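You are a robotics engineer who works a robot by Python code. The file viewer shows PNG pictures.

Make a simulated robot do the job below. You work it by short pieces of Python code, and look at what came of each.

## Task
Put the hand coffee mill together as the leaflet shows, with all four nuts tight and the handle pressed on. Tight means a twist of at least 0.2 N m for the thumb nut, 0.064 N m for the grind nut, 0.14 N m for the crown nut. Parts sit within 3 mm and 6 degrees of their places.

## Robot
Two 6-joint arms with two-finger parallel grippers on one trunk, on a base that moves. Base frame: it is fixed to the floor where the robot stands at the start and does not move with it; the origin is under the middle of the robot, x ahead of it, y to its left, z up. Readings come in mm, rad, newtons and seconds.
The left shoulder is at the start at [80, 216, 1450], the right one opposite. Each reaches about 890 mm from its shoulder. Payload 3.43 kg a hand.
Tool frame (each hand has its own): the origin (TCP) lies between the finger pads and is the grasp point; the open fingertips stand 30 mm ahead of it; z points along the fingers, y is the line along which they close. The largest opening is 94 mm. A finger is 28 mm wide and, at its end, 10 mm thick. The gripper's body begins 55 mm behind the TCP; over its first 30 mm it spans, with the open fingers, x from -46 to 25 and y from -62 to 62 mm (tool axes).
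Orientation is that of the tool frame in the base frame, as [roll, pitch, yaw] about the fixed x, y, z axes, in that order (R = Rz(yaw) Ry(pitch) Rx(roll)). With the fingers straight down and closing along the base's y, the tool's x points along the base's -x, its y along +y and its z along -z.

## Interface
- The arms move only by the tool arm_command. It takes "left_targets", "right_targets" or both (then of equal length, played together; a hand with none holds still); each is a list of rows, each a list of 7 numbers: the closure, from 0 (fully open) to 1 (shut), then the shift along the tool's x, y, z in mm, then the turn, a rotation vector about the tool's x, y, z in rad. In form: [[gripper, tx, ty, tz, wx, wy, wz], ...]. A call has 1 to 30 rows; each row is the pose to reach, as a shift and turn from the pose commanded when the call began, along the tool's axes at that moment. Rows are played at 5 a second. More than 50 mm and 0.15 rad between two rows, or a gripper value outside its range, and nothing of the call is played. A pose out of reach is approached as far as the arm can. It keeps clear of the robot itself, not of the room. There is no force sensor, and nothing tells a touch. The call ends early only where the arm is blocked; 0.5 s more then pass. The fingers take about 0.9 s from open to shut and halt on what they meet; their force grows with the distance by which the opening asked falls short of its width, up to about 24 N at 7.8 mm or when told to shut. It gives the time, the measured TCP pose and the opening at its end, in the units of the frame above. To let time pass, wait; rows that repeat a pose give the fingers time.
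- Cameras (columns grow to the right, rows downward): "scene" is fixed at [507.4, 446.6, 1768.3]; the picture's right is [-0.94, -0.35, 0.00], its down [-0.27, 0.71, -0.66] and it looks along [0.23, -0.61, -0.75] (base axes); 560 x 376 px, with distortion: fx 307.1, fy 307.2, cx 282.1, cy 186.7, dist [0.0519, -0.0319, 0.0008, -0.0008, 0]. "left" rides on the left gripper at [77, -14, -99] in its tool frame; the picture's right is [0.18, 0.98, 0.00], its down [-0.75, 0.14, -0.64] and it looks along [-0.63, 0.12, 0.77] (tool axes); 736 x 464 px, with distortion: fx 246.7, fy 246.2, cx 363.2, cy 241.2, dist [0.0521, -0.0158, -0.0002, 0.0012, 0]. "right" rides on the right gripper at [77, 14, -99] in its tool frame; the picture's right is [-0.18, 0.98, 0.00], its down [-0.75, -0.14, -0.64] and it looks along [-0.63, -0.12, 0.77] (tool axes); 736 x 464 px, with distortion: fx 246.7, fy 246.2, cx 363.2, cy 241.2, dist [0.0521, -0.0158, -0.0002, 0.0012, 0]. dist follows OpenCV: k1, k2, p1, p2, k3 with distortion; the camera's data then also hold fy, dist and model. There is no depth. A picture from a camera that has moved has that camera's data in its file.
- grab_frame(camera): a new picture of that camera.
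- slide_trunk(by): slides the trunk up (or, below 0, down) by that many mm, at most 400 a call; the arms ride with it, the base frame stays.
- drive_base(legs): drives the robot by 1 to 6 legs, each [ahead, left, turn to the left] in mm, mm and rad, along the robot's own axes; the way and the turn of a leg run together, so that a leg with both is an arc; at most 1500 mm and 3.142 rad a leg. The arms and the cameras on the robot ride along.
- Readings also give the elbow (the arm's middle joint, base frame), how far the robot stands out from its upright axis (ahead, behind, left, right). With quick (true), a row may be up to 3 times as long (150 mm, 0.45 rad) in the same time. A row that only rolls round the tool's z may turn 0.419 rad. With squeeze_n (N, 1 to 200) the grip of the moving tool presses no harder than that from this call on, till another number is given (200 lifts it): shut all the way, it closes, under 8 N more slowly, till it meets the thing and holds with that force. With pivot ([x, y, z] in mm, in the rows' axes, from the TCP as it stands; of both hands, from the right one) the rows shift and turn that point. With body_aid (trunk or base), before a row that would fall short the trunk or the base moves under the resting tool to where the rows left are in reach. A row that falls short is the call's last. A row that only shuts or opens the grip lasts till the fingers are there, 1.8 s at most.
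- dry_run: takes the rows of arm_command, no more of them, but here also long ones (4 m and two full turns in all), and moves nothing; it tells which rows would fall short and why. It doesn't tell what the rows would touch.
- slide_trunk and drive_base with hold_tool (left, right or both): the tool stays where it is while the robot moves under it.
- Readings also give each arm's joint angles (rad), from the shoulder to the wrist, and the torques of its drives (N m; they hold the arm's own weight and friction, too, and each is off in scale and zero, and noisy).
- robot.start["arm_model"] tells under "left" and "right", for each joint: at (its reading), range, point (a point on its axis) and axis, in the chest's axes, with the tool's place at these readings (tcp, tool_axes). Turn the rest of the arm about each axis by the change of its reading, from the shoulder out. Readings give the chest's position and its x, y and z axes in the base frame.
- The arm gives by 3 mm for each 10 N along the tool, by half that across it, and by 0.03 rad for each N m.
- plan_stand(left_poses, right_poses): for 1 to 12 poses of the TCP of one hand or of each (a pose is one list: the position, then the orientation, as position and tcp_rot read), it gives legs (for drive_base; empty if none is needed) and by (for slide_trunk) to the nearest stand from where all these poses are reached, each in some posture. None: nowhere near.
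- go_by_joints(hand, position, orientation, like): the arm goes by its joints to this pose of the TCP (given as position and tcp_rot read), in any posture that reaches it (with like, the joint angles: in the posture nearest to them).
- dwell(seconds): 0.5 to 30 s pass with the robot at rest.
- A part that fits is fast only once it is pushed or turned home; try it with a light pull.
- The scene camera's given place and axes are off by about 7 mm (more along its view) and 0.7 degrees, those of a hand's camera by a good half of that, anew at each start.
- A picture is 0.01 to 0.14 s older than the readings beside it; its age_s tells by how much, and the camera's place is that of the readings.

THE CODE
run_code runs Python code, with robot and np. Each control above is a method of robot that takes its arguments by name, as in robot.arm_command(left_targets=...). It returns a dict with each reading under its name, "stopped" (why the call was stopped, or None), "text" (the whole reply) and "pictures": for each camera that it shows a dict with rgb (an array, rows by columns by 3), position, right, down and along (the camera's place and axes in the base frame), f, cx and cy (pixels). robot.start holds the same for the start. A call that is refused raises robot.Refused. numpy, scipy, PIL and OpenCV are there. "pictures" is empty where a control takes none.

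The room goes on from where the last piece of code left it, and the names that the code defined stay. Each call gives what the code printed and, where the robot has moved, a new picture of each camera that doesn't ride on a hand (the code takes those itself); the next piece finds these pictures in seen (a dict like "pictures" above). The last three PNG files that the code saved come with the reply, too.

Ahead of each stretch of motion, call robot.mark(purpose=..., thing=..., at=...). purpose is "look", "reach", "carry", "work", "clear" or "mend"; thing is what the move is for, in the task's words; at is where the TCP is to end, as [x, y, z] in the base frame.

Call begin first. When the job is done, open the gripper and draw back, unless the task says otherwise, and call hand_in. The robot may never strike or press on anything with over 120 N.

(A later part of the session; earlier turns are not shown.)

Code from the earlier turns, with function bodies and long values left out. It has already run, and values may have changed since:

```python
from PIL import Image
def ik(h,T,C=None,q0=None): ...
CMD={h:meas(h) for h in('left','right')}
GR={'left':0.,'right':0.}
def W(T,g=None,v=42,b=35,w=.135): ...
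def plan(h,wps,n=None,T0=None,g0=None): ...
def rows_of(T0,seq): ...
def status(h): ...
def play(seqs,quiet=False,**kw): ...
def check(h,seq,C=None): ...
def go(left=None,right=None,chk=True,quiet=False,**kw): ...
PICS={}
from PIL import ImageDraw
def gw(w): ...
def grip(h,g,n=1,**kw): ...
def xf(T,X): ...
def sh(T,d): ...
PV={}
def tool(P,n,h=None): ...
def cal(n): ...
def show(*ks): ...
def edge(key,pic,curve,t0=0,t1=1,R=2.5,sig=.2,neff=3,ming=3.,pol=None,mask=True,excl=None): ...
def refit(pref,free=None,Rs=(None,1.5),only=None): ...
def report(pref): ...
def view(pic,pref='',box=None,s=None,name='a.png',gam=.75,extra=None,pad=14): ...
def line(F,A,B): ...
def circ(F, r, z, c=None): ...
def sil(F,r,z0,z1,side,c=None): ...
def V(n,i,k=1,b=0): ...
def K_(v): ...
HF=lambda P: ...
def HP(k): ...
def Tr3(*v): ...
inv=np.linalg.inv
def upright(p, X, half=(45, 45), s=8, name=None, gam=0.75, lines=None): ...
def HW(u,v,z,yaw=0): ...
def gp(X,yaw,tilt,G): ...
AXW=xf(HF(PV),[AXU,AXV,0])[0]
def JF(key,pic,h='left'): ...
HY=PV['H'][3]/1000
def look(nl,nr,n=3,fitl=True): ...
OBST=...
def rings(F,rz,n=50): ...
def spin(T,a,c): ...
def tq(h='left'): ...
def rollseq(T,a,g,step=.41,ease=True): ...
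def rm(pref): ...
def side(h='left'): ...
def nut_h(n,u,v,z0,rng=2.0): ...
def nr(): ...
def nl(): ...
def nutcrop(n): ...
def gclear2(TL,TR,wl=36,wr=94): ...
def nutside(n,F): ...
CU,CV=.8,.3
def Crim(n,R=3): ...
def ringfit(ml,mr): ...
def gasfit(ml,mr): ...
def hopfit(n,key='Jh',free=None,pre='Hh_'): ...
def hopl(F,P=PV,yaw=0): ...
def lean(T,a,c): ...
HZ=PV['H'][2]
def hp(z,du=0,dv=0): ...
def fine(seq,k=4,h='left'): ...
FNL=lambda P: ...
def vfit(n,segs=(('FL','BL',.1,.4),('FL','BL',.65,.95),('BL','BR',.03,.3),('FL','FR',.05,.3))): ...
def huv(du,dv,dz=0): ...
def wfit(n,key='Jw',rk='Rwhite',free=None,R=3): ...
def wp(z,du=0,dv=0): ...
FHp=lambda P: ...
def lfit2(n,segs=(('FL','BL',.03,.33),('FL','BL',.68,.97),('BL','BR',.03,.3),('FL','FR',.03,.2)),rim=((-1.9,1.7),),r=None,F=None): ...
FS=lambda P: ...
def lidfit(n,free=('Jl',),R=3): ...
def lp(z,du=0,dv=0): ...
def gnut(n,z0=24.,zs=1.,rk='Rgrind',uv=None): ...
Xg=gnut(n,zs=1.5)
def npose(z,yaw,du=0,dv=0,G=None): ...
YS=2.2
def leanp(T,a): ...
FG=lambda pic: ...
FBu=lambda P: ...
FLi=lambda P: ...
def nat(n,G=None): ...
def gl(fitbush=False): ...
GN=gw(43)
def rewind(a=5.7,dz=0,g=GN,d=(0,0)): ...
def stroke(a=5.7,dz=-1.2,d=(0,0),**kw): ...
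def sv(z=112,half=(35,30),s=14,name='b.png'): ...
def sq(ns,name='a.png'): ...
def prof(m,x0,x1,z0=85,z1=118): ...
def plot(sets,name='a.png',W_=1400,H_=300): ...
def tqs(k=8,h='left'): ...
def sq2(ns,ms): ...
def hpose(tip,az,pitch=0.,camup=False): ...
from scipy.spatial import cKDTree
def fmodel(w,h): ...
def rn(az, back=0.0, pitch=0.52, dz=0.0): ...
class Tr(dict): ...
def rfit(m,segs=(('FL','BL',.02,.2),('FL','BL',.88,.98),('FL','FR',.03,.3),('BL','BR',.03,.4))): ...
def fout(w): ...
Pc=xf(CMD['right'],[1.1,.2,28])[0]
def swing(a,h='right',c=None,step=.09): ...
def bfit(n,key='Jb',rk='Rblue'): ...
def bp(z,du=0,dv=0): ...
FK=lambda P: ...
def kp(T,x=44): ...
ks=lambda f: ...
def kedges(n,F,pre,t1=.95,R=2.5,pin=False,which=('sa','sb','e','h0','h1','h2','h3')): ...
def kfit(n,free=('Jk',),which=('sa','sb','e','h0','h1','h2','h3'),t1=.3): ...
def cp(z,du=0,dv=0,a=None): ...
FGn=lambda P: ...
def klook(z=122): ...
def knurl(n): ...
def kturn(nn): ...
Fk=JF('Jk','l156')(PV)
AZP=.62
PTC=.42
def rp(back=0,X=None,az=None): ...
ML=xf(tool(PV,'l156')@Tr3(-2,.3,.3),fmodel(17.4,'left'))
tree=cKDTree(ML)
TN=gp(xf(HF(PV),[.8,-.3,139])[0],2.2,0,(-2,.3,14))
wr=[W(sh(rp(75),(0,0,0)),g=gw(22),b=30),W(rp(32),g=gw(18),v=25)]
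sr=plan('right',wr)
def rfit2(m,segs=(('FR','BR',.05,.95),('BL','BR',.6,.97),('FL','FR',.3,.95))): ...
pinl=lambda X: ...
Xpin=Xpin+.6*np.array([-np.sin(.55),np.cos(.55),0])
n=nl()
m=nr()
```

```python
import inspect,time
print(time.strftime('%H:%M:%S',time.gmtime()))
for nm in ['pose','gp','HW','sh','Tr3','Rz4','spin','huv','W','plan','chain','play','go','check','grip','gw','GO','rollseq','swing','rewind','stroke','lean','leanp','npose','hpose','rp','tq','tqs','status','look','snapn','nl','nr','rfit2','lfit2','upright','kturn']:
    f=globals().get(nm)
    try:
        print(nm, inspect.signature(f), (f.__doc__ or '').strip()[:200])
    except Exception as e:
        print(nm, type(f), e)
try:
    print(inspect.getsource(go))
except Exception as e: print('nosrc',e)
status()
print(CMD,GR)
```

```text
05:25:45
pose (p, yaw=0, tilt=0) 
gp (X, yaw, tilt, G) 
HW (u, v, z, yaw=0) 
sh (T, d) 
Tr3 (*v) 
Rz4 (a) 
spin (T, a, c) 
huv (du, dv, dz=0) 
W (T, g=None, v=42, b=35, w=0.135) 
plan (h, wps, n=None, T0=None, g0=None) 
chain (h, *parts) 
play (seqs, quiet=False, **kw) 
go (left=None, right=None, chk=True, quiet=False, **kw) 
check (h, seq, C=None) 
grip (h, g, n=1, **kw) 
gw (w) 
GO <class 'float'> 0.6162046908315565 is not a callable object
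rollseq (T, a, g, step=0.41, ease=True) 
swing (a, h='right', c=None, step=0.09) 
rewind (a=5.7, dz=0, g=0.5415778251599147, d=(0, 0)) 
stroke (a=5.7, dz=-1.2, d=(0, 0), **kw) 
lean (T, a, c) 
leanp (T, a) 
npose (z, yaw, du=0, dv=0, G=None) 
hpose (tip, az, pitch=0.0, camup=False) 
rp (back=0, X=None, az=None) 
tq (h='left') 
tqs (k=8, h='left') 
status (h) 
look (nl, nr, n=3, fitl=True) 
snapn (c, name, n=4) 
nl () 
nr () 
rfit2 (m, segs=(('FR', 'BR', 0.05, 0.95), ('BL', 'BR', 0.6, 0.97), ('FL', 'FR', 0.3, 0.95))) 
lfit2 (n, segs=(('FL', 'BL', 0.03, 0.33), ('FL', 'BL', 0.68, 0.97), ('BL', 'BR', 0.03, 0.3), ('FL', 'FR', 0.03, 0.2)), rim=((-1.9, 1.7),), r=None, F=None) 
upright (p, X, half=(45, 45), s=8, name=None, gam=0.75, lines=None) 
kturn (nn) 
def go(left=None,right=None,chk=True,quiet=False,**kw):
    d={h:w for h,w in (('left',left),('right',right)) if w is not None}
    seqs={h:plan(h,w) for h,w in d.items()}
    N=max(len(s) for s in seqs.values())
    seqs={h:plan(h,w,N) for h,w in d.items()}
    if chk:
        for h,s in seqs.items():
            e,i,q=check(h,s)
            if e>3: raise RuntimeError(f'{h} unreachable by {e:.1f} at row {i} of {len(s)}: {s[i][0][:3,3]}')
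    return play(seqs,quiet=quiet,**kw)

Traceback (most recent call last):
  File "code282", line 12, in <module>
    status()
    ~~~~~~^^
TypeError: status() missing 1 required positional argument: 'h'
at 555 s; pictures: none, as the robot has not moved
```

```python
np.set_printoptions(precision=3,suppress=True,linewidth=160)
status('left');status('right')
print(CMD,GR)
for k in PV: print(k,np.round(PV[k],3))
print(list(OBST.keys()) if isinstance(OBST,dict) else OBST)
print(AXW,Xpin,HZ,HY,YS,GN)
```

```text
61r [ 0.104 -0.003 -0.03   0.597  0.962 -0.289]
d_l76l [-0.84  -1.158  0.127 -2.662  1.389 -0.101]
d_r62r [-0.101  0.715 -0.396 -0.57   0.366 -0.252]
d_l77l [-0.034 -0.316 -0.461 -0.393 -0.361 -1.25 ]
Nt_l77 [-0.461  0.834 18.017]
d_l78l [0. 0. 0. 0. 0. 0.]
Nt_l78 [-3.011 -0.034 18.043]
InB [-1.02  -0.289  1.527  7.933  2.763 -0.   ]
d_l79l [ 0.555  0.877 -0.887  0.585  0.276  1.938]
d_r63r [-0.14   0.871  0.002 -0.007 -0.902  0.071]
Nboss [7.993]
d_l80l [0. 0. 0. 0. 0. 0.]
d_r64r [-0.093  0.456 -0.175 -0.822 -0.761  0.203]
Nt_l80 [-2.611 -0.206 17.541]
d_l81l [0. 0. 0. 0. 0. 0.]
d_r65r [ 0.164  0.617  0.134 -0.548  0.11  -0.033]
Nt_l81 [-2.253 -0.994 18.832]
d_r66r [ 0.071  0.495  0.207 -0.426 -0.248 -0.115]
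d_r67r [-0.605  0.006  0.11   0.138 -0.619  0.488]
d_r68r [-0.459  0.102  0.099 -0.173 -0.758  0.803]
d_l82l [0. 0. 0. 0. 0. 0.]
Nt_l82 [-2.131  0.693 21.621]
d_r69r [-0.403  0.036  0.234 -0.093 -0.973  0.575]
d_l83l [-0.475  0.478 -0.687 -0.251  0.058  0.176]
d_r70r [-0.32   0.214 -0.074  0.089  0.386  0.318]
d_l84l [-0.717 -0.04  -0.453 -0.503  0.643  1.072]
Iring [-0.266  0.113  0.562 -5.333 11.478 -0.   ]
d_l85l [-0.17   1.553 -0.861 -0.37  -0.196  0.599]
d_r71r [-0.652  0.428  0.385  0.696 -0.79   0.765]
NL [ 0.252 65.336 26.137]
d_l86l [ 0.147  2.307 -0.935 -0.154 -0.436  0.145]
d_r72r [-0.606  0.514  0.262  0.297 -0.949  0.829]
d_l87l [-0.182  1.213 -1.265 -0.197 -0.134 -0.435]
d_r73r [-0.498  0.29  -0.055 -0.48  -0.658  0.843]
d_l88l [-0.191  0.832 -1.244 -0.125  0.243  0.969]
d_r74r [-0.478  0.005 -0.131  0.179 -0.103  0.443]
d_l89l [-1.135  0.511 -0.522 -0.003 -0.002  1.221]
Igas [-0.143  0.273  1.136 -8.696 -7.337  0.   ]
d_l90l [ 0.065  1.392 -1.54   0.995 -0.776 -0.784]
d_r75r [-0.446 -0.278  0.034  0.059  0.54   0.897]
Sring [ 0.545  0.408 44.021]
d_l91l [ 0.492  1.231 -1.238  0.744 -0.062  0.239]
d_r76r [-0.436  0.024 -0.027  0.074 -0.138  0.629]
d_l92l [ 0.239  1.524  0.235 -1.857 -3.463 -1.8  ]
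d_r77r [-0.255  0.498 -0.333 -0.404  0.285  0.374]
d_l93l [ 0.335  1.193 -0.597 -0.14   0.399 -1.514]
d_r78r [ 0.54   0.936  0.195 -0.742  0.621 -0.458]
d_r11r [0. 0. 0. 0. 0. 0.]
d_l94l [-0.85   0.43  -0.365 -0.101  0.621  0.903]
d_r79r [0. 0. 0. 0. 0. 0.]
d_l95l [-0.013 -0.171 -0.155 -0.549  0.534 -0.051]
d_r80r [0. 0. 0. 0. 0. 0.]
Jh [  0.564  -1.257  -0.637 -19.671  -0.08   -0.002]
d_l96l [0. 0. 0. 0. 0. 0.]
d_r81r [ 0.422  0.715  0.225 -0.232  0.838 -0.403]
d_l97l [-0.943  0.091 -1.377  0.176  0.836 -1.43 ]
d_r82r [ 0.45   0.817  0.17  -0.655  0.443 -0.38 ]
d_l98l [-0.404  0.909 -1.05   0.35   0.855 -0.933]
d_r83r [ 0.408  0.765  0.235 -0.439  0.486 -0.384]
d_l99l [-0.789  0.078  0.854 -0.195 -1.255  0.259]
d_r84r [ 0.411  0.824  0.142 -0.506  0.503 -0.549]
d_l100l [-1.326  0.949 -1.011 -0.376 -0.063  0.377]
d_l101l [-0.727  1.506  0.309 -0.495 -0.239 -0.115]
Jw [-0.75  0.64 -0.31 -4.    7.    0.  ]
d_l102l [ 0.65   1.777 -1.569 -1.126 -1.693 -0.98 ]
d_r85r [ 0.489  0.787  0.098 -0.583  0.604 -0.318]
Hop [ 0.8  0.3 83.7]
d_l103l [ 1.527  1.704 -1.214 -1.931 -1.211 -0.687]
d_r86r [ 0.515  0.85   0.078 -0.582  0.904 -0.46 ]
d_l104l [ 1.457  1.855 -1.467 -2.387 -1.816 -0.947]
d_r87r [ 0.503  0.952  0.116 -0.694  0.925 -0.324]
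d_l105l [0. 0. 0. 0. 0. 0.]
d_r88r [ 0.372  0.835  0.157 -0.377  0.984 -0.3  ]
Qlid [52.778 -9.224  0.   ]
d_l106l [0. 0. 0. 0. 0. 0.]
d_r89r [ 0.26   0.737  0.154 -0.635  0.154 -0.1  ]
d_l107l [0. 0. 0. 0. 0. 0.]
Jl [ 0.082  1.604 -0.988  0.146 -0.036 -0.   ]
d_l108l [ 0.116  1.334 -1.208 -0.788 -0.001 -0.534]
d_r90r [ 0.405  0.638  0.164 -0.377  0.482 -0.334]
d_l109l [0. 0. 0. 0. 0. 0.]
d_r91r [ 0.439  0.638  0.206 -0.299  0.777 -0.229]
d_l110l [0. 0. 0. 0. 0. 0.]
d_r92r [ 0.389  0.645  0.27  -0.162  0.911 -0.239]
d_l111l [ 0.073  0.441  0.946 -0.141  0.192 -0.007]
d_r93r [ 0.386  0.791  0.157 -0.718  0.237 -0.307]
d_l112l [0. 0. 0. 0. 0. 0.]
Nt_l112 [-0.829  0.431 24.278]
d_l113l [0. 0. 0. 0. 0. 0.]
Nt_l113 [-1.983 -0.272 24.061]
d_l114l [ 0.071  0.861  0.008 -0.975  0.137  0.326]
d_r94r [ 0.499  0.813  0.202 -0.316  1.127 -0.473]
Nt_l114 [-2.611 -0.402 25.903]
Bu [ 0.493 -0.011 97.502]
Li [ 0.308 -0.36  86.913]
d_l115l [-0.162  0.043 -0.465 -2.412 -1.169  0.766]
d_r95r [ 0.505  0.77   0.206 -0.337  1.111 -0.378]
d_l116l [ 0.271  1.407 -0.932 -1.314 -1.099 -0.036]
d_r96r [ 0.524  0.792  0.145 -0.373  1.099 -0.507]
d_l117l [-0.039  1.803 -0.187 -1.659 -2.036  0.126]
d_r97r [ 0.293  0.749  0.174 -0.716  0.268  0.039]
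d_l118l [ 0.689  1.719 -0.768 -1.025 -1.502 -0.047]
d_r98r [ 0.538  1.054  0.1   -0.79   0.896 -0.54 ]
d_l119l [0. 0. 0. 0. 0. 0.]
d_r99r [ 0.601  1.006  0.066 -0.74   0.916 -0.633]
d_l120l [ 0.042  1.296 -1.306 -3.88   2.998 -0.717]
d_r100r [ 0.464  0.833  0.144 -0.765  0.464 -0.24 ]
d_l121l [0. 0. 0. 0. 0. 0.]
d_r101r [ 0.423  0.844  0.108 -0.646  0.581 -0.376]
d_l122l [0. 0. 0. 0. 0. 0.]
d_r102r [ 0.576  0.767  0.13  -0.307  1.264 -0.46 ]
d_l123l [0. 0. 0. 0. 0. 0.]
d_r103r [ 0.582  0.797  0.081 -0.385  1.06  -0.654]
d_l125l [0. 0. 0. 0. 0. 0.]
d_r104r [ 0.424  0.586  0.228 -0.403  0.388 -0.107]
d_l126l [0. 0. 0. 0. 0. 0.]
d_r105r [ 0.527  0.813  0.078 -0.541  0.893 -0.332]
d_l127l [0. 0. 0. 0. 0. 0.]
d_r106r [ 0.522  0.832  0.071 -0.633  0.882 -0.311]
d_l129l [0. 0. 0. 0. 0. 0.]
d_r107r [ 0.386  0.622  0.127 -0.33   0.826 -0.153]
d_l130l [0. 0. 0. 0. 0. 0.]
d_r108r [ 0.442  0.769  0.017 -0.873  0.051 -0.358]
d_l132l [0. 0. 0. 0. 0. 0.]
d_r109r [-0.194  0.386 -0.036 -0.046  0.452  0.267]
d_l133l [0. 0. 0. 0. 0. 0.]
d_r110r [-0.166  0.356 -0.094 -0.027  0.507  0.192]
d_l135l [-1.1    1.565 -1.031 -1.754  0.177  0.087]
d_r111r [ 0.066 -0.063  0.198 -2.647  5.725  0.198]
d_l136l [0. 0. 0. 0. 0. 0.]
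d_r112r [-0.424  0.461 -0.329 -3.553  5.595 -0.524]
d_l137l [0. 0. 0. 0. 0. 0.]
d_r113r [ 0.493  0.819 -0.08  -3.779 -2.114  3.05 ]
d_l138l [0. 0. 0. 0. 0. 0.]
d_r114r [0. 0. 0. 0. 0. 0.]
d_l139l [0. 0. 0. 0. 0. 0.]
d_r115r [0. 0. 0. 0. 0. 0.]
Qcrown [12.176 -6.69   5.949]
d_l140l [ 0.432  0.212  0.573  0.088  0.022 -0.155]
d_r116r [-0.288  0.038 -0.106  0.212 -0.183 -0.492]
d_l141l [-0.77   1.182  0.284 -0.166 -0.037 -0.04 ]
d_l142l [-0.77   1.182  0.284 -0.166 -0.037 -0.04 ]
Jb [ -0.585  -0.062   0.308 -22.785   5.957  -0.   ]
d_l143l [-0.432  0.02  -0.199 -0.626 -0.023  0.082]
d_l144l [-0.77   1.182  0.284 -0.166 -0.037 -0.04 ]
d_l145l [ 0.032  1.958 -0.899  1.536  1.437  0.396]
d_r117r [-0.232 -0.041  0.026  0.006 -0.47  -0.544]
d_l146l [0. 0. 0. 0. 0. 0.]
d_r118r [-0.253  0.001  0.018 -0.01  -0.462 -0.606]
d_l147l [0. 0. 0. 0. 0. 0.]
d_r119r [-0.261 -0.002  0.008  0.027 -0.565 -0.81 ]
K [  816.727   154.579   868.478 -1700.094]
Ks [ 9.039 10.3   92.3    3.119 82.6    3.9   13.8    6.   ]
d_l148l [ 0.085 -0.251 -1.492 -0.006 -0.777 -0.384]
d_r120r [-0.32  -0.001 -0.035  0.202 -0.137 -0.459]
d_l149l [ 0.085 -0.251 -1.492 -0.006 -0.777 -0.384]
Jk [ 1.061  0.303 -0.198 -0.334 -0.137  1.587]
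d_l150l [-0.612  0.077 -0.744 -2.686  3.861  0.574]
d_r121r [-0.269 -0.048 -0.069  0.327 -0.136 -0.528]
Gn [  0.647  -0.32  107.907]
d_l151l [-0.531  0.07  -1.218 -1.288 -0.776 -0.07 ]
d_r122r [-0.254  0.001 -0.    -0.033 -0.384 -0.427]
d_l152l [-0.128  1.554 -1.055  3.073 -1.016  1.713]
d_r123r [-0.208  0.102 -0.036 -0.135 -0.388 -0.689]
d_l153l [-1.95   1.415 -0.809  4.326 -1.253  2.17 ]
d_r124r [-0.199  0.127 -0.047 -0.173 -0.445 -0.587]
d_l154l [-0.715  1.23  -1.158  4.417 -1.534  2.176]
d_r125r [-0.256 -0.095  0.021  0.064 -0.594 -0.544]
d_l155l [-0.802  1.1   -1.227  2.215 -1.1    1.32 ]
d_r126r [-0.313 -0.07   0.025  0.215 -0.531 -0.652]
d_l156l [ 0.024  0.728 -0.715  0.596 -0.634  1.293]
d_r127r [-0.258 -0.066  0.068  0.103 -0.642 -0.715]
d_l157l [0. 0. 0. 0. 0. 0.]
d_r128r [ 0.669  0.587  1.39  -0.442 -2.336 -1.798]
d_l158l [0. 0. 0. 0. 0. 0.]
d_r129r [ 0.938  0.315  1.356  0.147 -1.625 -1.438]
['handle', 'crown', 'shaft', 'mcar', 'nutL', 'nutR', 'mring', 'mhop', 'mbush', 'crowntop', 'mnut']
[ 756.214 -451.245  934.895] [ 728.822 -529.361 1051.796] 934.8953164986123 -0.3266345846043032 2.2 0.5415778251599147
at 555 s; pictures: none, as the robot has not moved
```

```python
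print(status('left'));print(status('right'))
print(CMD,GR)
print(OBST)
for k in ['H','Pcrown','Qcrown','Phandle','Qhandle','Gn','Rgrind','Ks']: print(k,PV.get(k))
print([k for k in PV if not k.startswith('d_') and not k.startswith('Nt_')])
a=robot.grab_frame(camera='left')['pictures']['left']['rgb'];b=robot.grab_frame(camera='right')['pictures']['right']['rgb'];c=robot.grab_frame(camera='scene')['pictures']['scene']['rgb']
Image.fromarray(a).resize((1472,928),Image.LANCZOS).save('a.png');Image.fromarray(b).resize((1472,928),Image.LANCZOS).save('b.png');Image.fromarray(c).resize((1400,940),Image.LANCZOS).save('c.png')
```

```text
left p=[ 741.7 -491.8 1075.6] dp=[-0.585 -0.221  0.028] dr=[-1.001 -4.106 -4.462] w=17.4 q=[-0.414  0.733  0.     1.08   0.003 -1.808 -1.15 ]
right p=[ 712.3 -539.8 1081.3] dp=[-1.469 -0.062 -0.076] dr=[ 1.088 -1.932  3.051] w=16.6 q=[ 0.035  0.18   0.     1.599  0.991 -1.154 -1.11 ]
{'left': array([[   0.32 ,    0.948,   -0.002,  742.285],
       [   0.948,   -0.32 ,   -0.004, -491.579],
       [  -0.004,   -0.001,   -1.   , 1075.572],
       [   0.   ,    0.   ,    0.   ,    1.   ]]), 'right': array([[  -0.332,   -0.581,    0.743,  713.769],
       [  -0.237,    0.814,    0.531, -539.738],
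       [  -0.913,    0.   ,   -0.408, 1081.376],
       [   0.   ,    0.   ,    0.   ,    1.   ]])} {'left': 1.0, 'right': 0.82409381663113}
{'handle': (824.7, -25.6, 14, 888), 'crown': (771.7, 87.5, 12.3, 868), 'shaft': (np.float64(756.2141740162485), np.float64(-451.2454692607671), 4, 1064.4), 'mcar': (np.float64(756.2141740162485), np.float64(-451.2454692607671), 29.8, 970.4), 'nutL': (np.float64(776.6129515622519), np.float64(-388.96397003834966), 13, 961), 'nutR': (np.float64(734.5164641092377), np.float64(-513.2271011115615), 13, 961), 'mring': (np.float64(756.2141740162485), np.float64(-451.2454692607671), 24, 978.9), 'mhop': (np.float64(756.2141740162485), np.float64(-451.2454692607671), 53, np.float64(1021.8953164986123)), 'mbush': (np.float64(756.2141740162485), np.float64(-451.2454692607671), 15, np.float64(1032.3953164986124)), 'crowntop': (771.7, 87.5, 8, 875.5), 'mnut': (np.float64(756.2141740162485), np.float64(-451.2454692607671), 16, np.float64(1045.4953164986123))}
H [ 755.186 -450.967  934.895 -326.635]
Pcrown [771.668  87.463 873.446]
Qcrown [12.176 -6.69   5.949]
Phandle [824.659 -25.583 885.709]
Qhandle None
Gn [  0.647  -0.32  107.907]
Rgrind [15.688  4.333]
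Ks [ 9.039 10.3   92.3    3.119 82.6    3.9   13.8    6.   ]
['m_left', 'm_right', 'm_scene', 'grip', 'H', 'Hs', 'Hb', 'Ds', 'Dh', 'Dh1', 'Dh2', 'Pbush', 'Rbush', 'Pbrass', 'Rbrass', 'Pblue', 'Rblue', 'Pwhite', 'Rwhite', 'PnutA', 'RnutA', 'PnutB', 'RnutB', 'Pgrind', 'Rgrind', 'Pcone', 'Rcone', 'Pspring', 'Rspring', 'Pring', 'Rring', 'Pgasket', 'Rgasket', 'Phopper', 'Rhopper', 'Plid', 'Rlid', 'Pcarrier', 'Rcarrier', 'Phandle', 'Rhandle', 'Pcrown', 'Rcrown', 'Ibush', 'Zbush', 'Sbush', 'Ishaft', 'Rshaft', 'Ibrass', 'Stop', 'Rtop', 'Tbrass', 'Qhopper', 'Zspring', 'Ispring', 'Icone', 'Bcone', 'SL', 'SR', 'Rstud', 'Car', 'Cs', 'Icar', 'InA', 'Scar', 'Hnut', 'Nl', 'InB', 'Nboss', 'Iring', 'NL', 'Igas', 'Sring', 'Jh', 'Jw', 'Hop', 'Qlid', 'Jl', 'Bu', 'Li', 'Qcrown', 'Jb', 'K', 'Ks', 'Jk', 'Gn']
at 555 s; pictures: a.png, b.png, c.png
```

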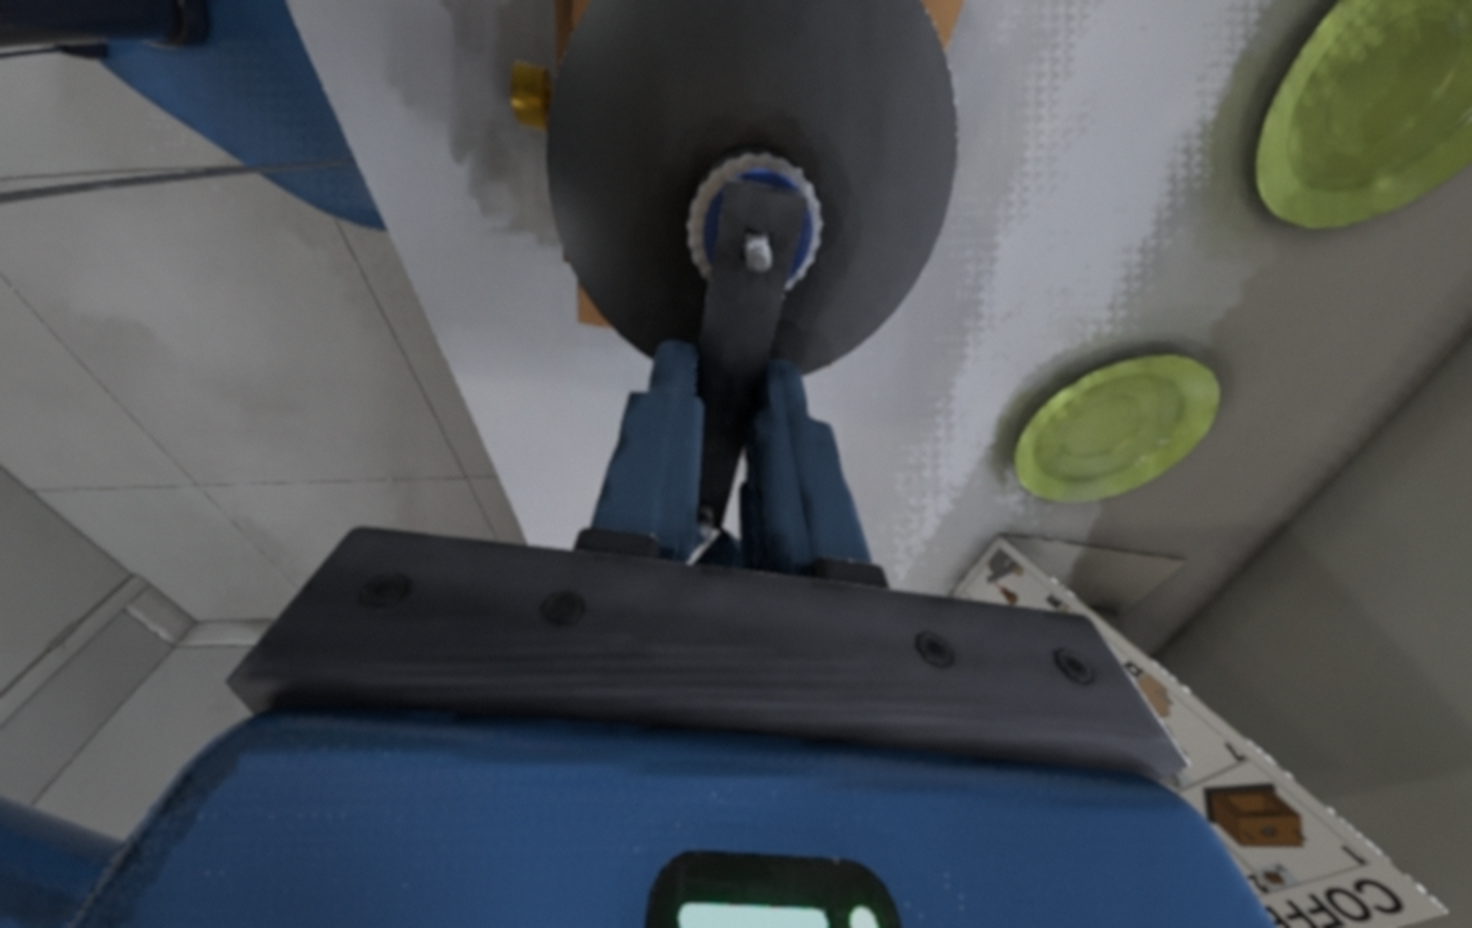

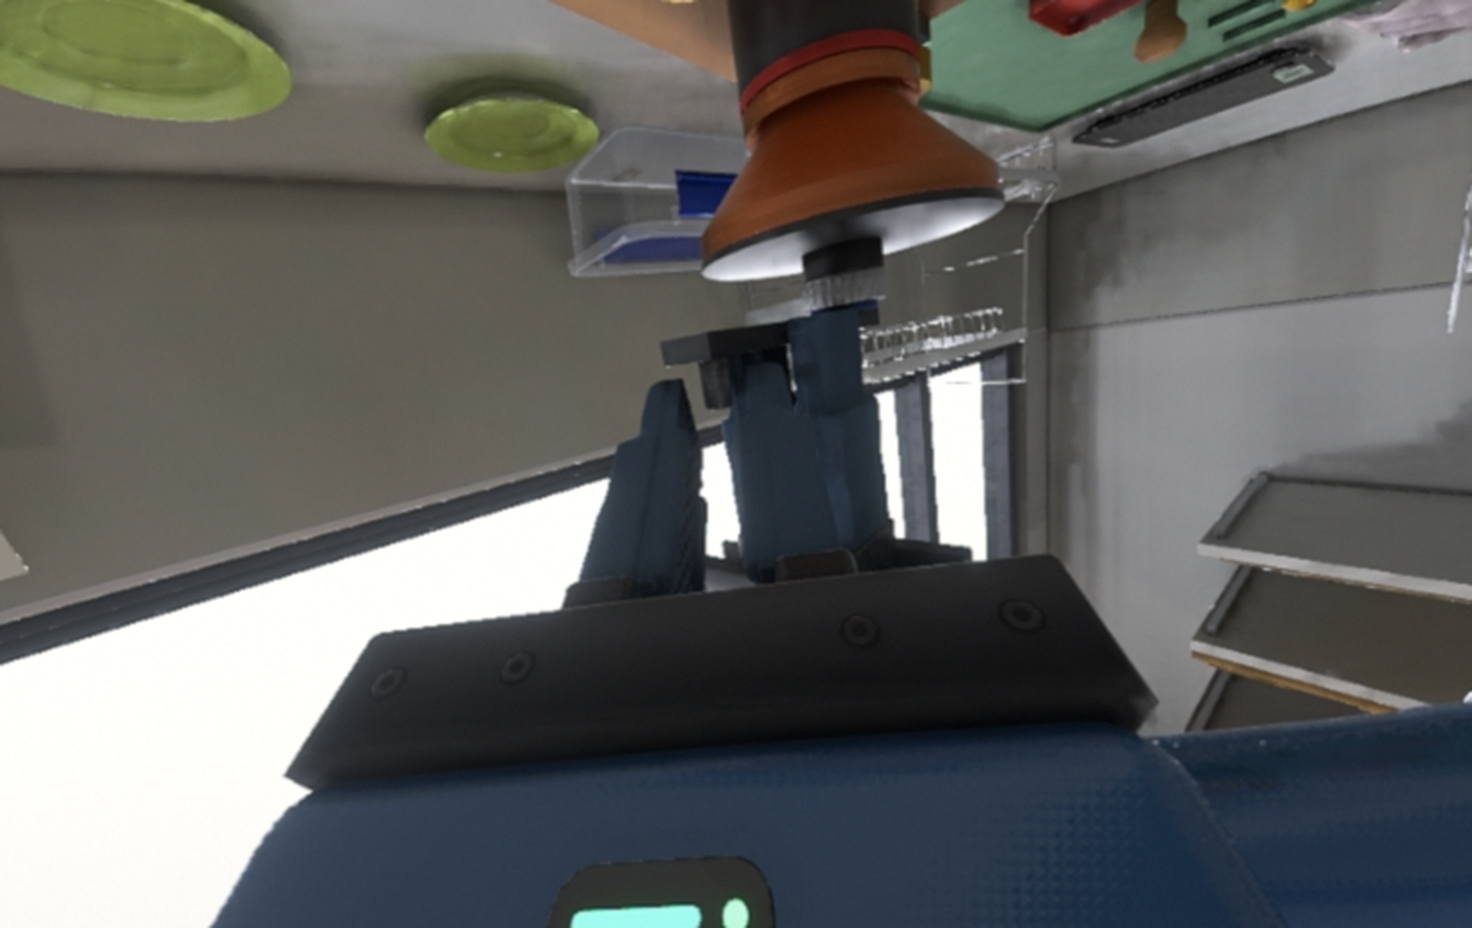

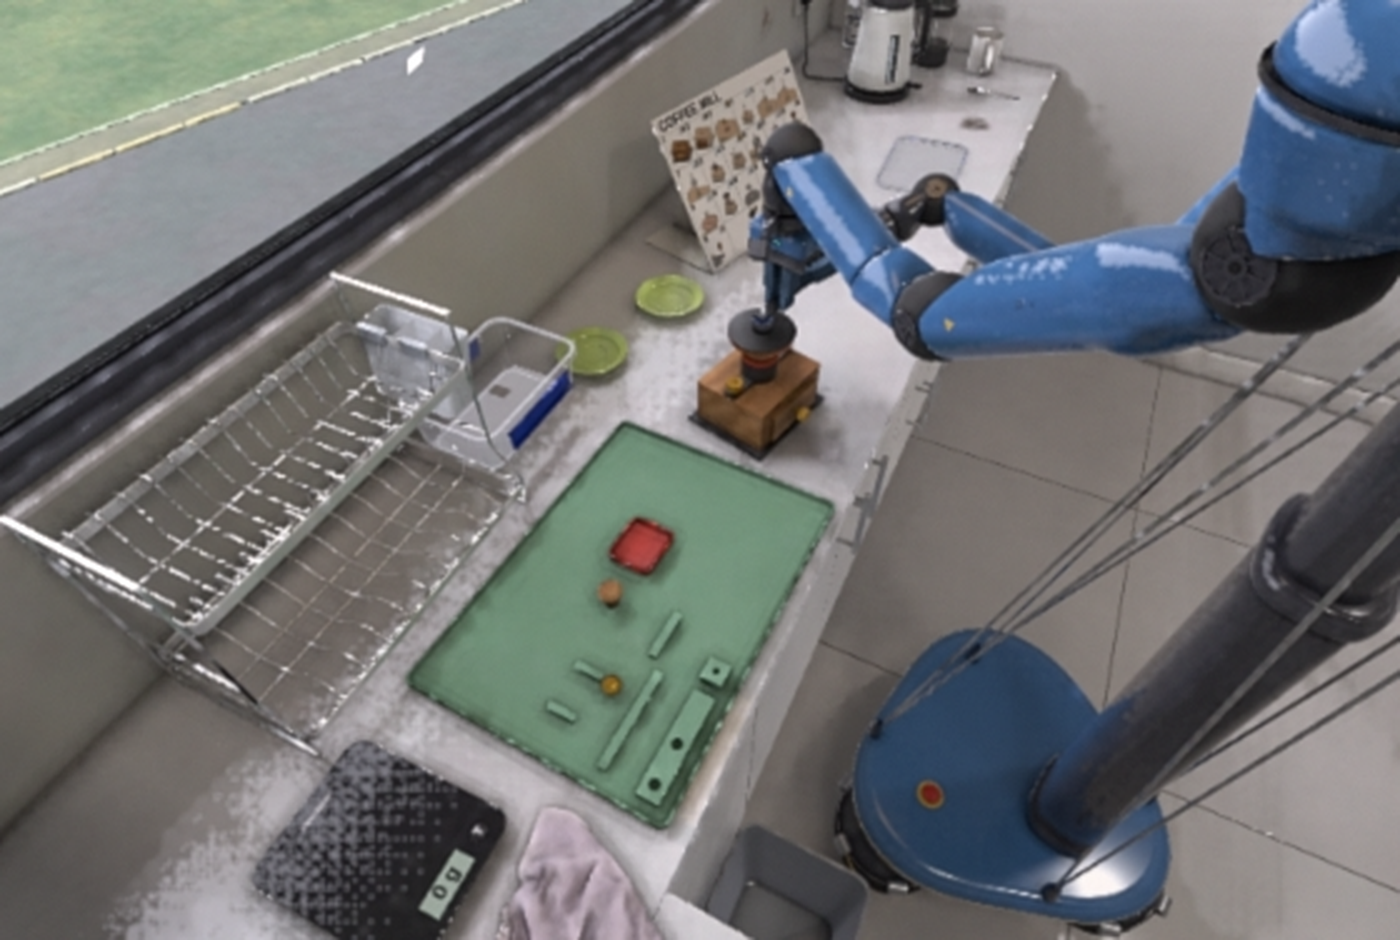

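```python
names=[f'r{i}' for i in range(0,16) if f'r{i}' in PICS]
ims=[]
I=Image.new('RGB',(368*4,232*4))
for i,n in enumerate(names):
    im=Image.fromarray(PICS[n]['rgb']).resize((368,232));ImageDraw.Draw(im).text((4,4),n,fill=(255,255,0));I.paste(im,(368*(i%4),232*(i//4)))
I.save('a.png')
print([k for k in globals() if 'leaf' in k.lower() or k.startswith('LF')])
```

```text
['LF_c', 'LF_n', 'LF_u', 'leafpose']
at 555 s; pictures: a.png
```

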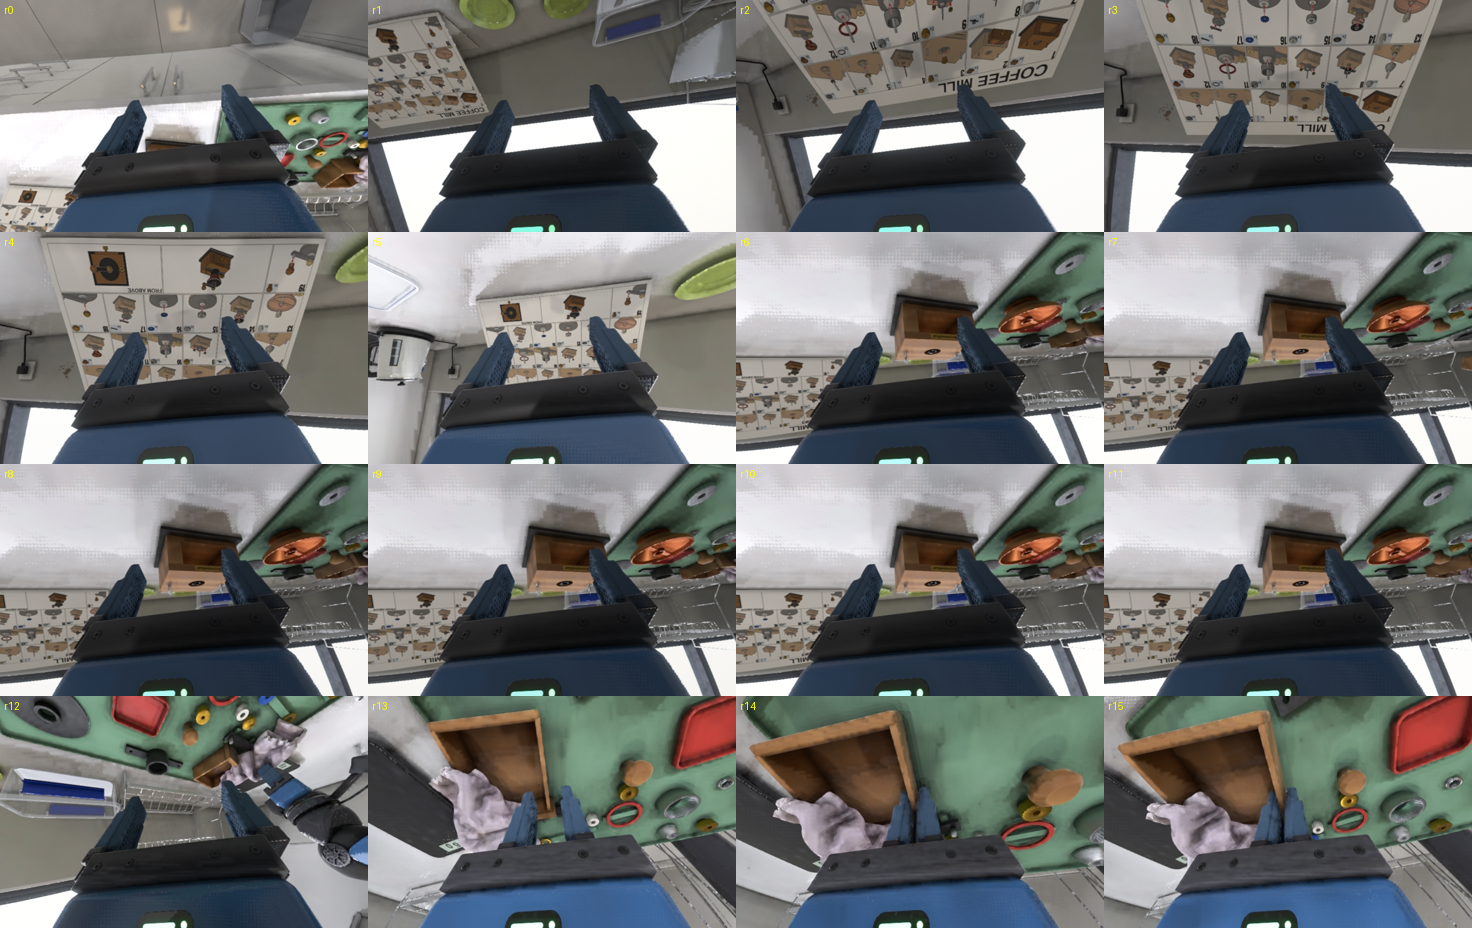

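```python
im=Image.fromarray(PICS['r4']['rgb']).rotate(180)
w,h=im.size
im.crop((w-660,h-210,w-70,h)).resize((590*3,210*3),Image.LANCZOS).save('a.png')
```

```text
at 555 s; pictures: a.png
```

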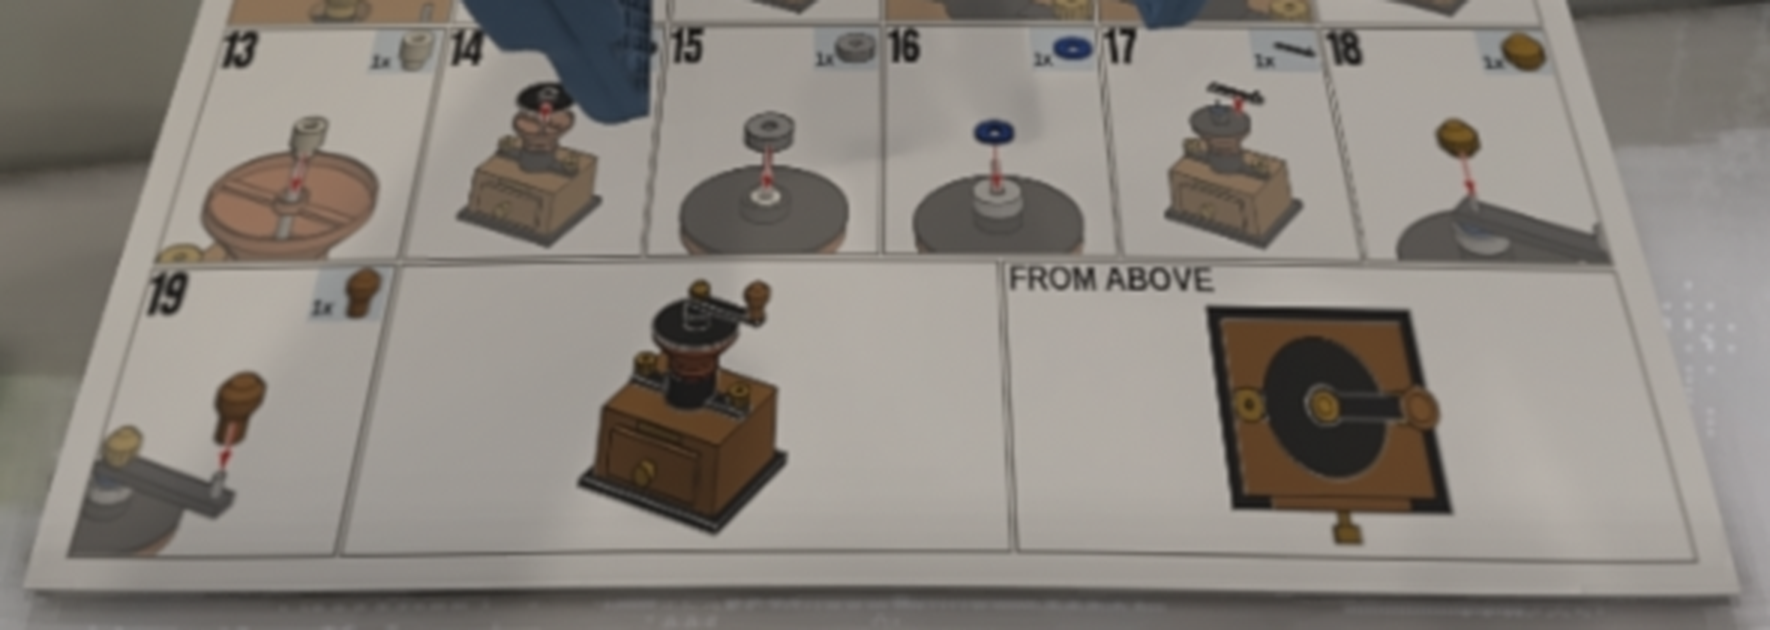

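```python
print('Xg',Xg,CU,CV,Pc,AZP,PTC)
robot.mark(purpose='reach',thing='crank pin (hold the crank and shaft still)',at=list(map(float,CMD['right'][:3,3])))
print(tq('right'),tq('left'))
grip('right',1.,squeeze_n=200)
print(status('left'));print(tq('right'),tq('left'))
n=nl();m=nr();look(n,m,3);print(n,m)
Image.fromarray(PICS[m]['rgb']).crop((300,100,480,260)).resize((1260,1120),Image.LANCZOS).save('a.png')
```

```text
Xg [-1.983 -0.272 24.061] 0.8 0.3 [ 756.756 -448.452 1037.971] 0.62 0.42
[-0.11 13.48 -0.17  8.01  0.99  0.43 -0.01] [ 2.23 18.16 -0.31  8.3   0.3   0.31 -0.13]
t 556.1 right p=[ 712.3 -539.8 1081. ] dp=[-1.469 -0.062 -0.376] dr=[ 1.48  -1.651  4.134] w=6.9 q=[ 0.035  0.18   0.     1.599  0.991 -1.154 -1.112] chest z 1485.4
left p=[ 741.8 -491.8 1075.6] dp=[-0.485 -0.221  0.028] dr=[-1.644 -6.    -4.453] w=17.4 q=[-0.412  0.733  0.     1.08   0.005 -1.808 -1.15 ]
[-0.29 14.34 -0.28  7.64  1.01  0.54 -0.04] [ 1.7  18.23 -0.29  8.46  0.25  0.2  -0.08]
l159 r130
at 556 s; pictures: scene, a.png
```

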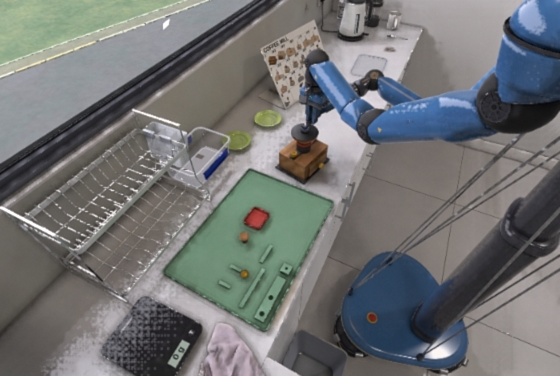

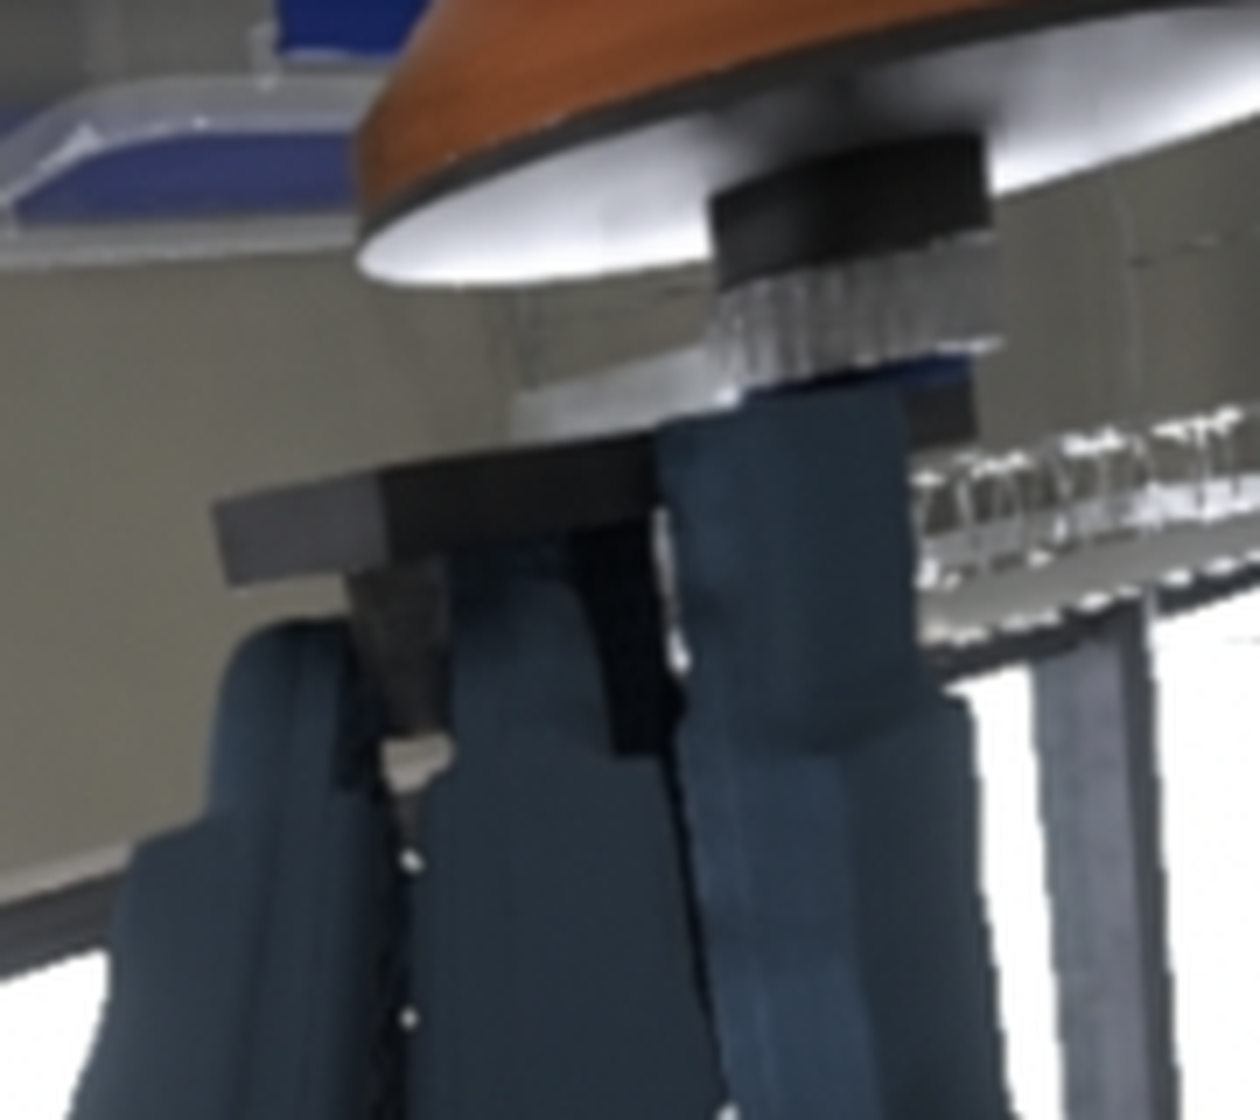

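```python
CU,CV=0.65,-0.32
Gt=np.array([-2,.3,30.3])
YN=1.564-np.pi
T1=npose(112,YN,G=Gt);T2=npose(100,YN,G=Gt)
robot.mark(purpose='reach',thing='grind nut',at=list(map(float,T2[:3,3])))
print(T1[:3,3],T2[:3,3],CMD['left'][:3,3])
gO=gw(41)
sl=plan('left',[W(T1,gO,v=16,b=10),W(T2,gO,v=6)],g0=gO)
k=len(sl);TR0=CMD['right'].copy()
fr=np.clip(np.arange(1,k+1)/5.,0,1);fr=fr*fr*(3-2*fr)
sr=[(spin(TR0,.15*f,AXW),1.) for f in fr]
print(k,check('left',sl),check('right',sr),[round(gclear2(a[0],b[0],41,7),1) for a,b in zip(sl,sr)])
grip('left',gO,quiet=True)
play({'left':sl,'right':sr})
n=nl();m=nr();look(n,m,4);print(n,m,tq())
Image.fromarray(PICS[n]['rgb']).crop((270,80,470,280)).resize((1200,1200),Image.LANCZOS).save('a.png')
upright(cal(m),[AXW[0],AXW[1],HZ+108],(45,30),14,'b.png')
```

```text
[ 755.412 -449.477 1077.195] [ 755.412 -449.477 1065.195] [ 742.285 -491.579 1075.572]
6 (np.float64(1.6131367483784796e-11), 0, array([-0.343,  0.676,  0.   ,  1.15 ,  0.   , -1.826, -0.899])) (np.float64(4.0210705269771043e-13), 0, array([ 0.061,  0.297,  0.   ,  1.436,  1.069, -1.279, -1.245])) [np.float64(21.5), np.float64(31.1), np.float64(42.5), np.float64(48.9), np.float64(49.5), np.float64(47.3)]
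t 558.8 left p=[ 753.2 -448.9 1064.7] dp=[-2.212  0.577 -0.495] dr=[-3.993  0.636 -8.001] w=41.3 q=[-0.344  0.668  0.     1.164  0.002 -1.829 -0.902] chest z 1485.4
t 558.8 right p=[ 725.8 -545.9 1081.4] dp=[-1.669 -0.813  0.024] dr=[ 1.287  3.728 -1.565] w=6.9 q=[ 0.063  0.29   0.     1.449  1.066 -1.283 -1.237] chest z 1485.4
l160 r131 [ 2.24 18.38 -0.22  8.47  0.17  0.14 -0.15]
at 559 s; pictures: scene, a.png, b.png
```

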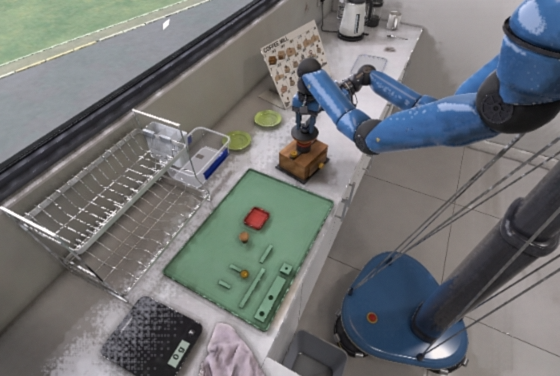

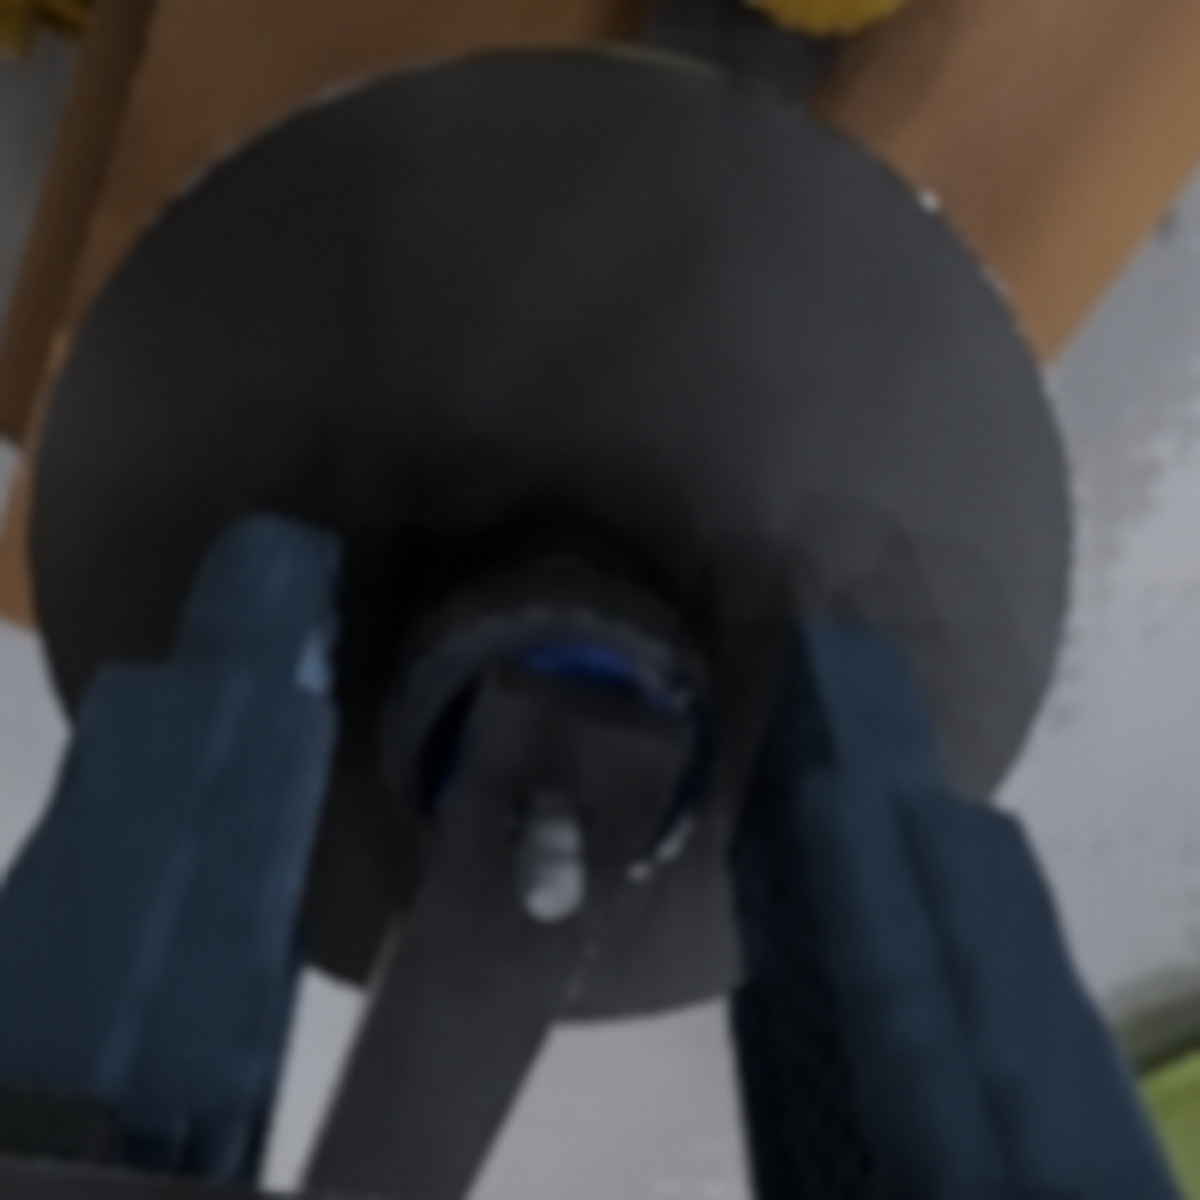

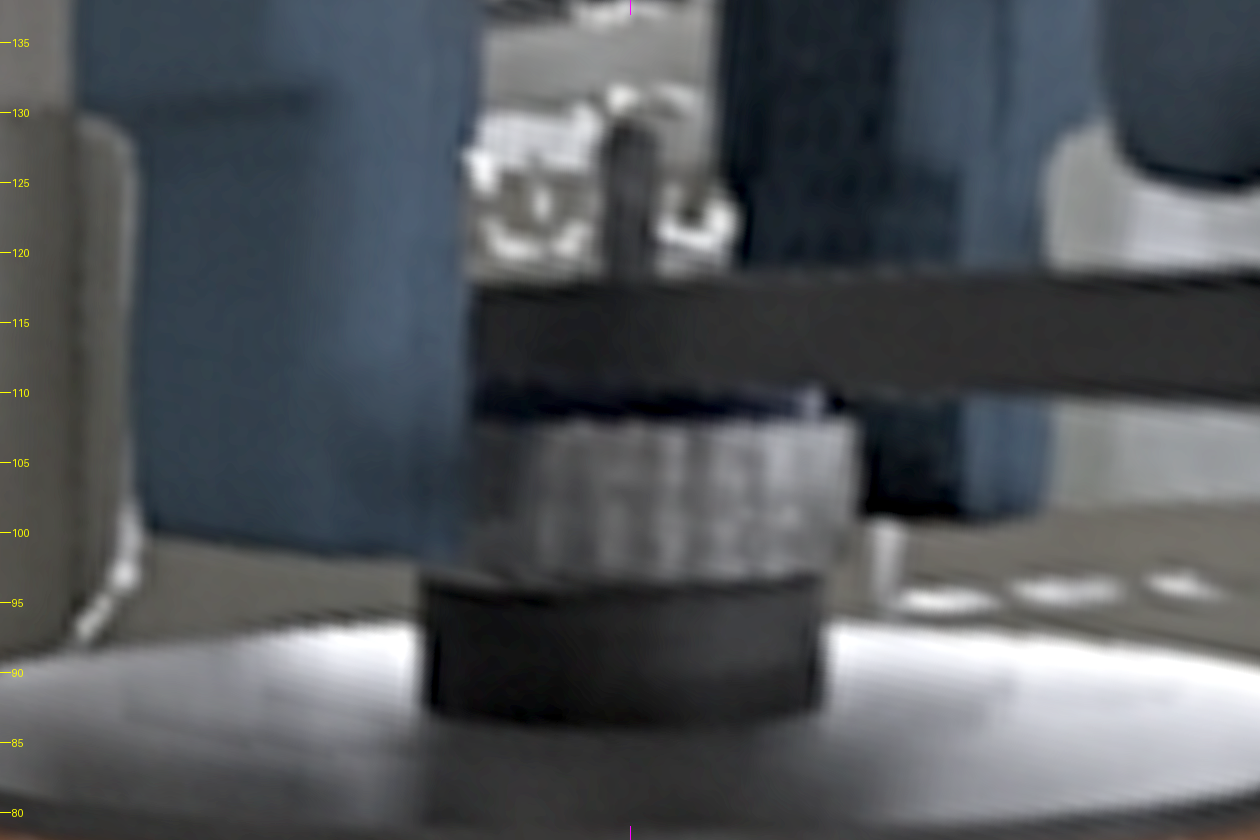

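```python
rfit2(m)
lfit2(n,segs=(),rim=((-0.2,3.1),),r=V('Qlid',0),F=FLi)
TL=tool(PV,n);print('nut in tool',xf(inv(TL),xf(HF(PV),[[CU,CV,103],[CU,CV,129]])))
view(n,'He_'+n,box=(260,70,480,270),extra=rings(lambda P:HW(CU,CV,0),((2.3,129),(15.7,108)),24),name='a.png',gam=.6,s=5)
```

```text
He_r131_1:19 +0.72/0.07 | He_r131_c-1:12 -0.17/0.26 | He_r131_c1:23 +0.14/0.09 | He_r131_g:50 -0.15/0.28 | He_r131_l:5 +0.98/0.63
d_r131r [ 0.076  0.041 -0.433 -0.249  1.068  1.318] +- [0.166 0.204 0.36  1.411 1.384 1.24 ]
He_l160_rim0:13 -0.13/0.59
d_l160l [-0.901  1.05  -0.141 -0.225 -0.284 -0.011] +- [0.443 0.202 0.546 1.486 1.493 1.5  ]
nut in tool [[-2.461  1.028 25.814]
 [-2.559  0.999 -0.186]]
at 559 s; pictures: a.png
```

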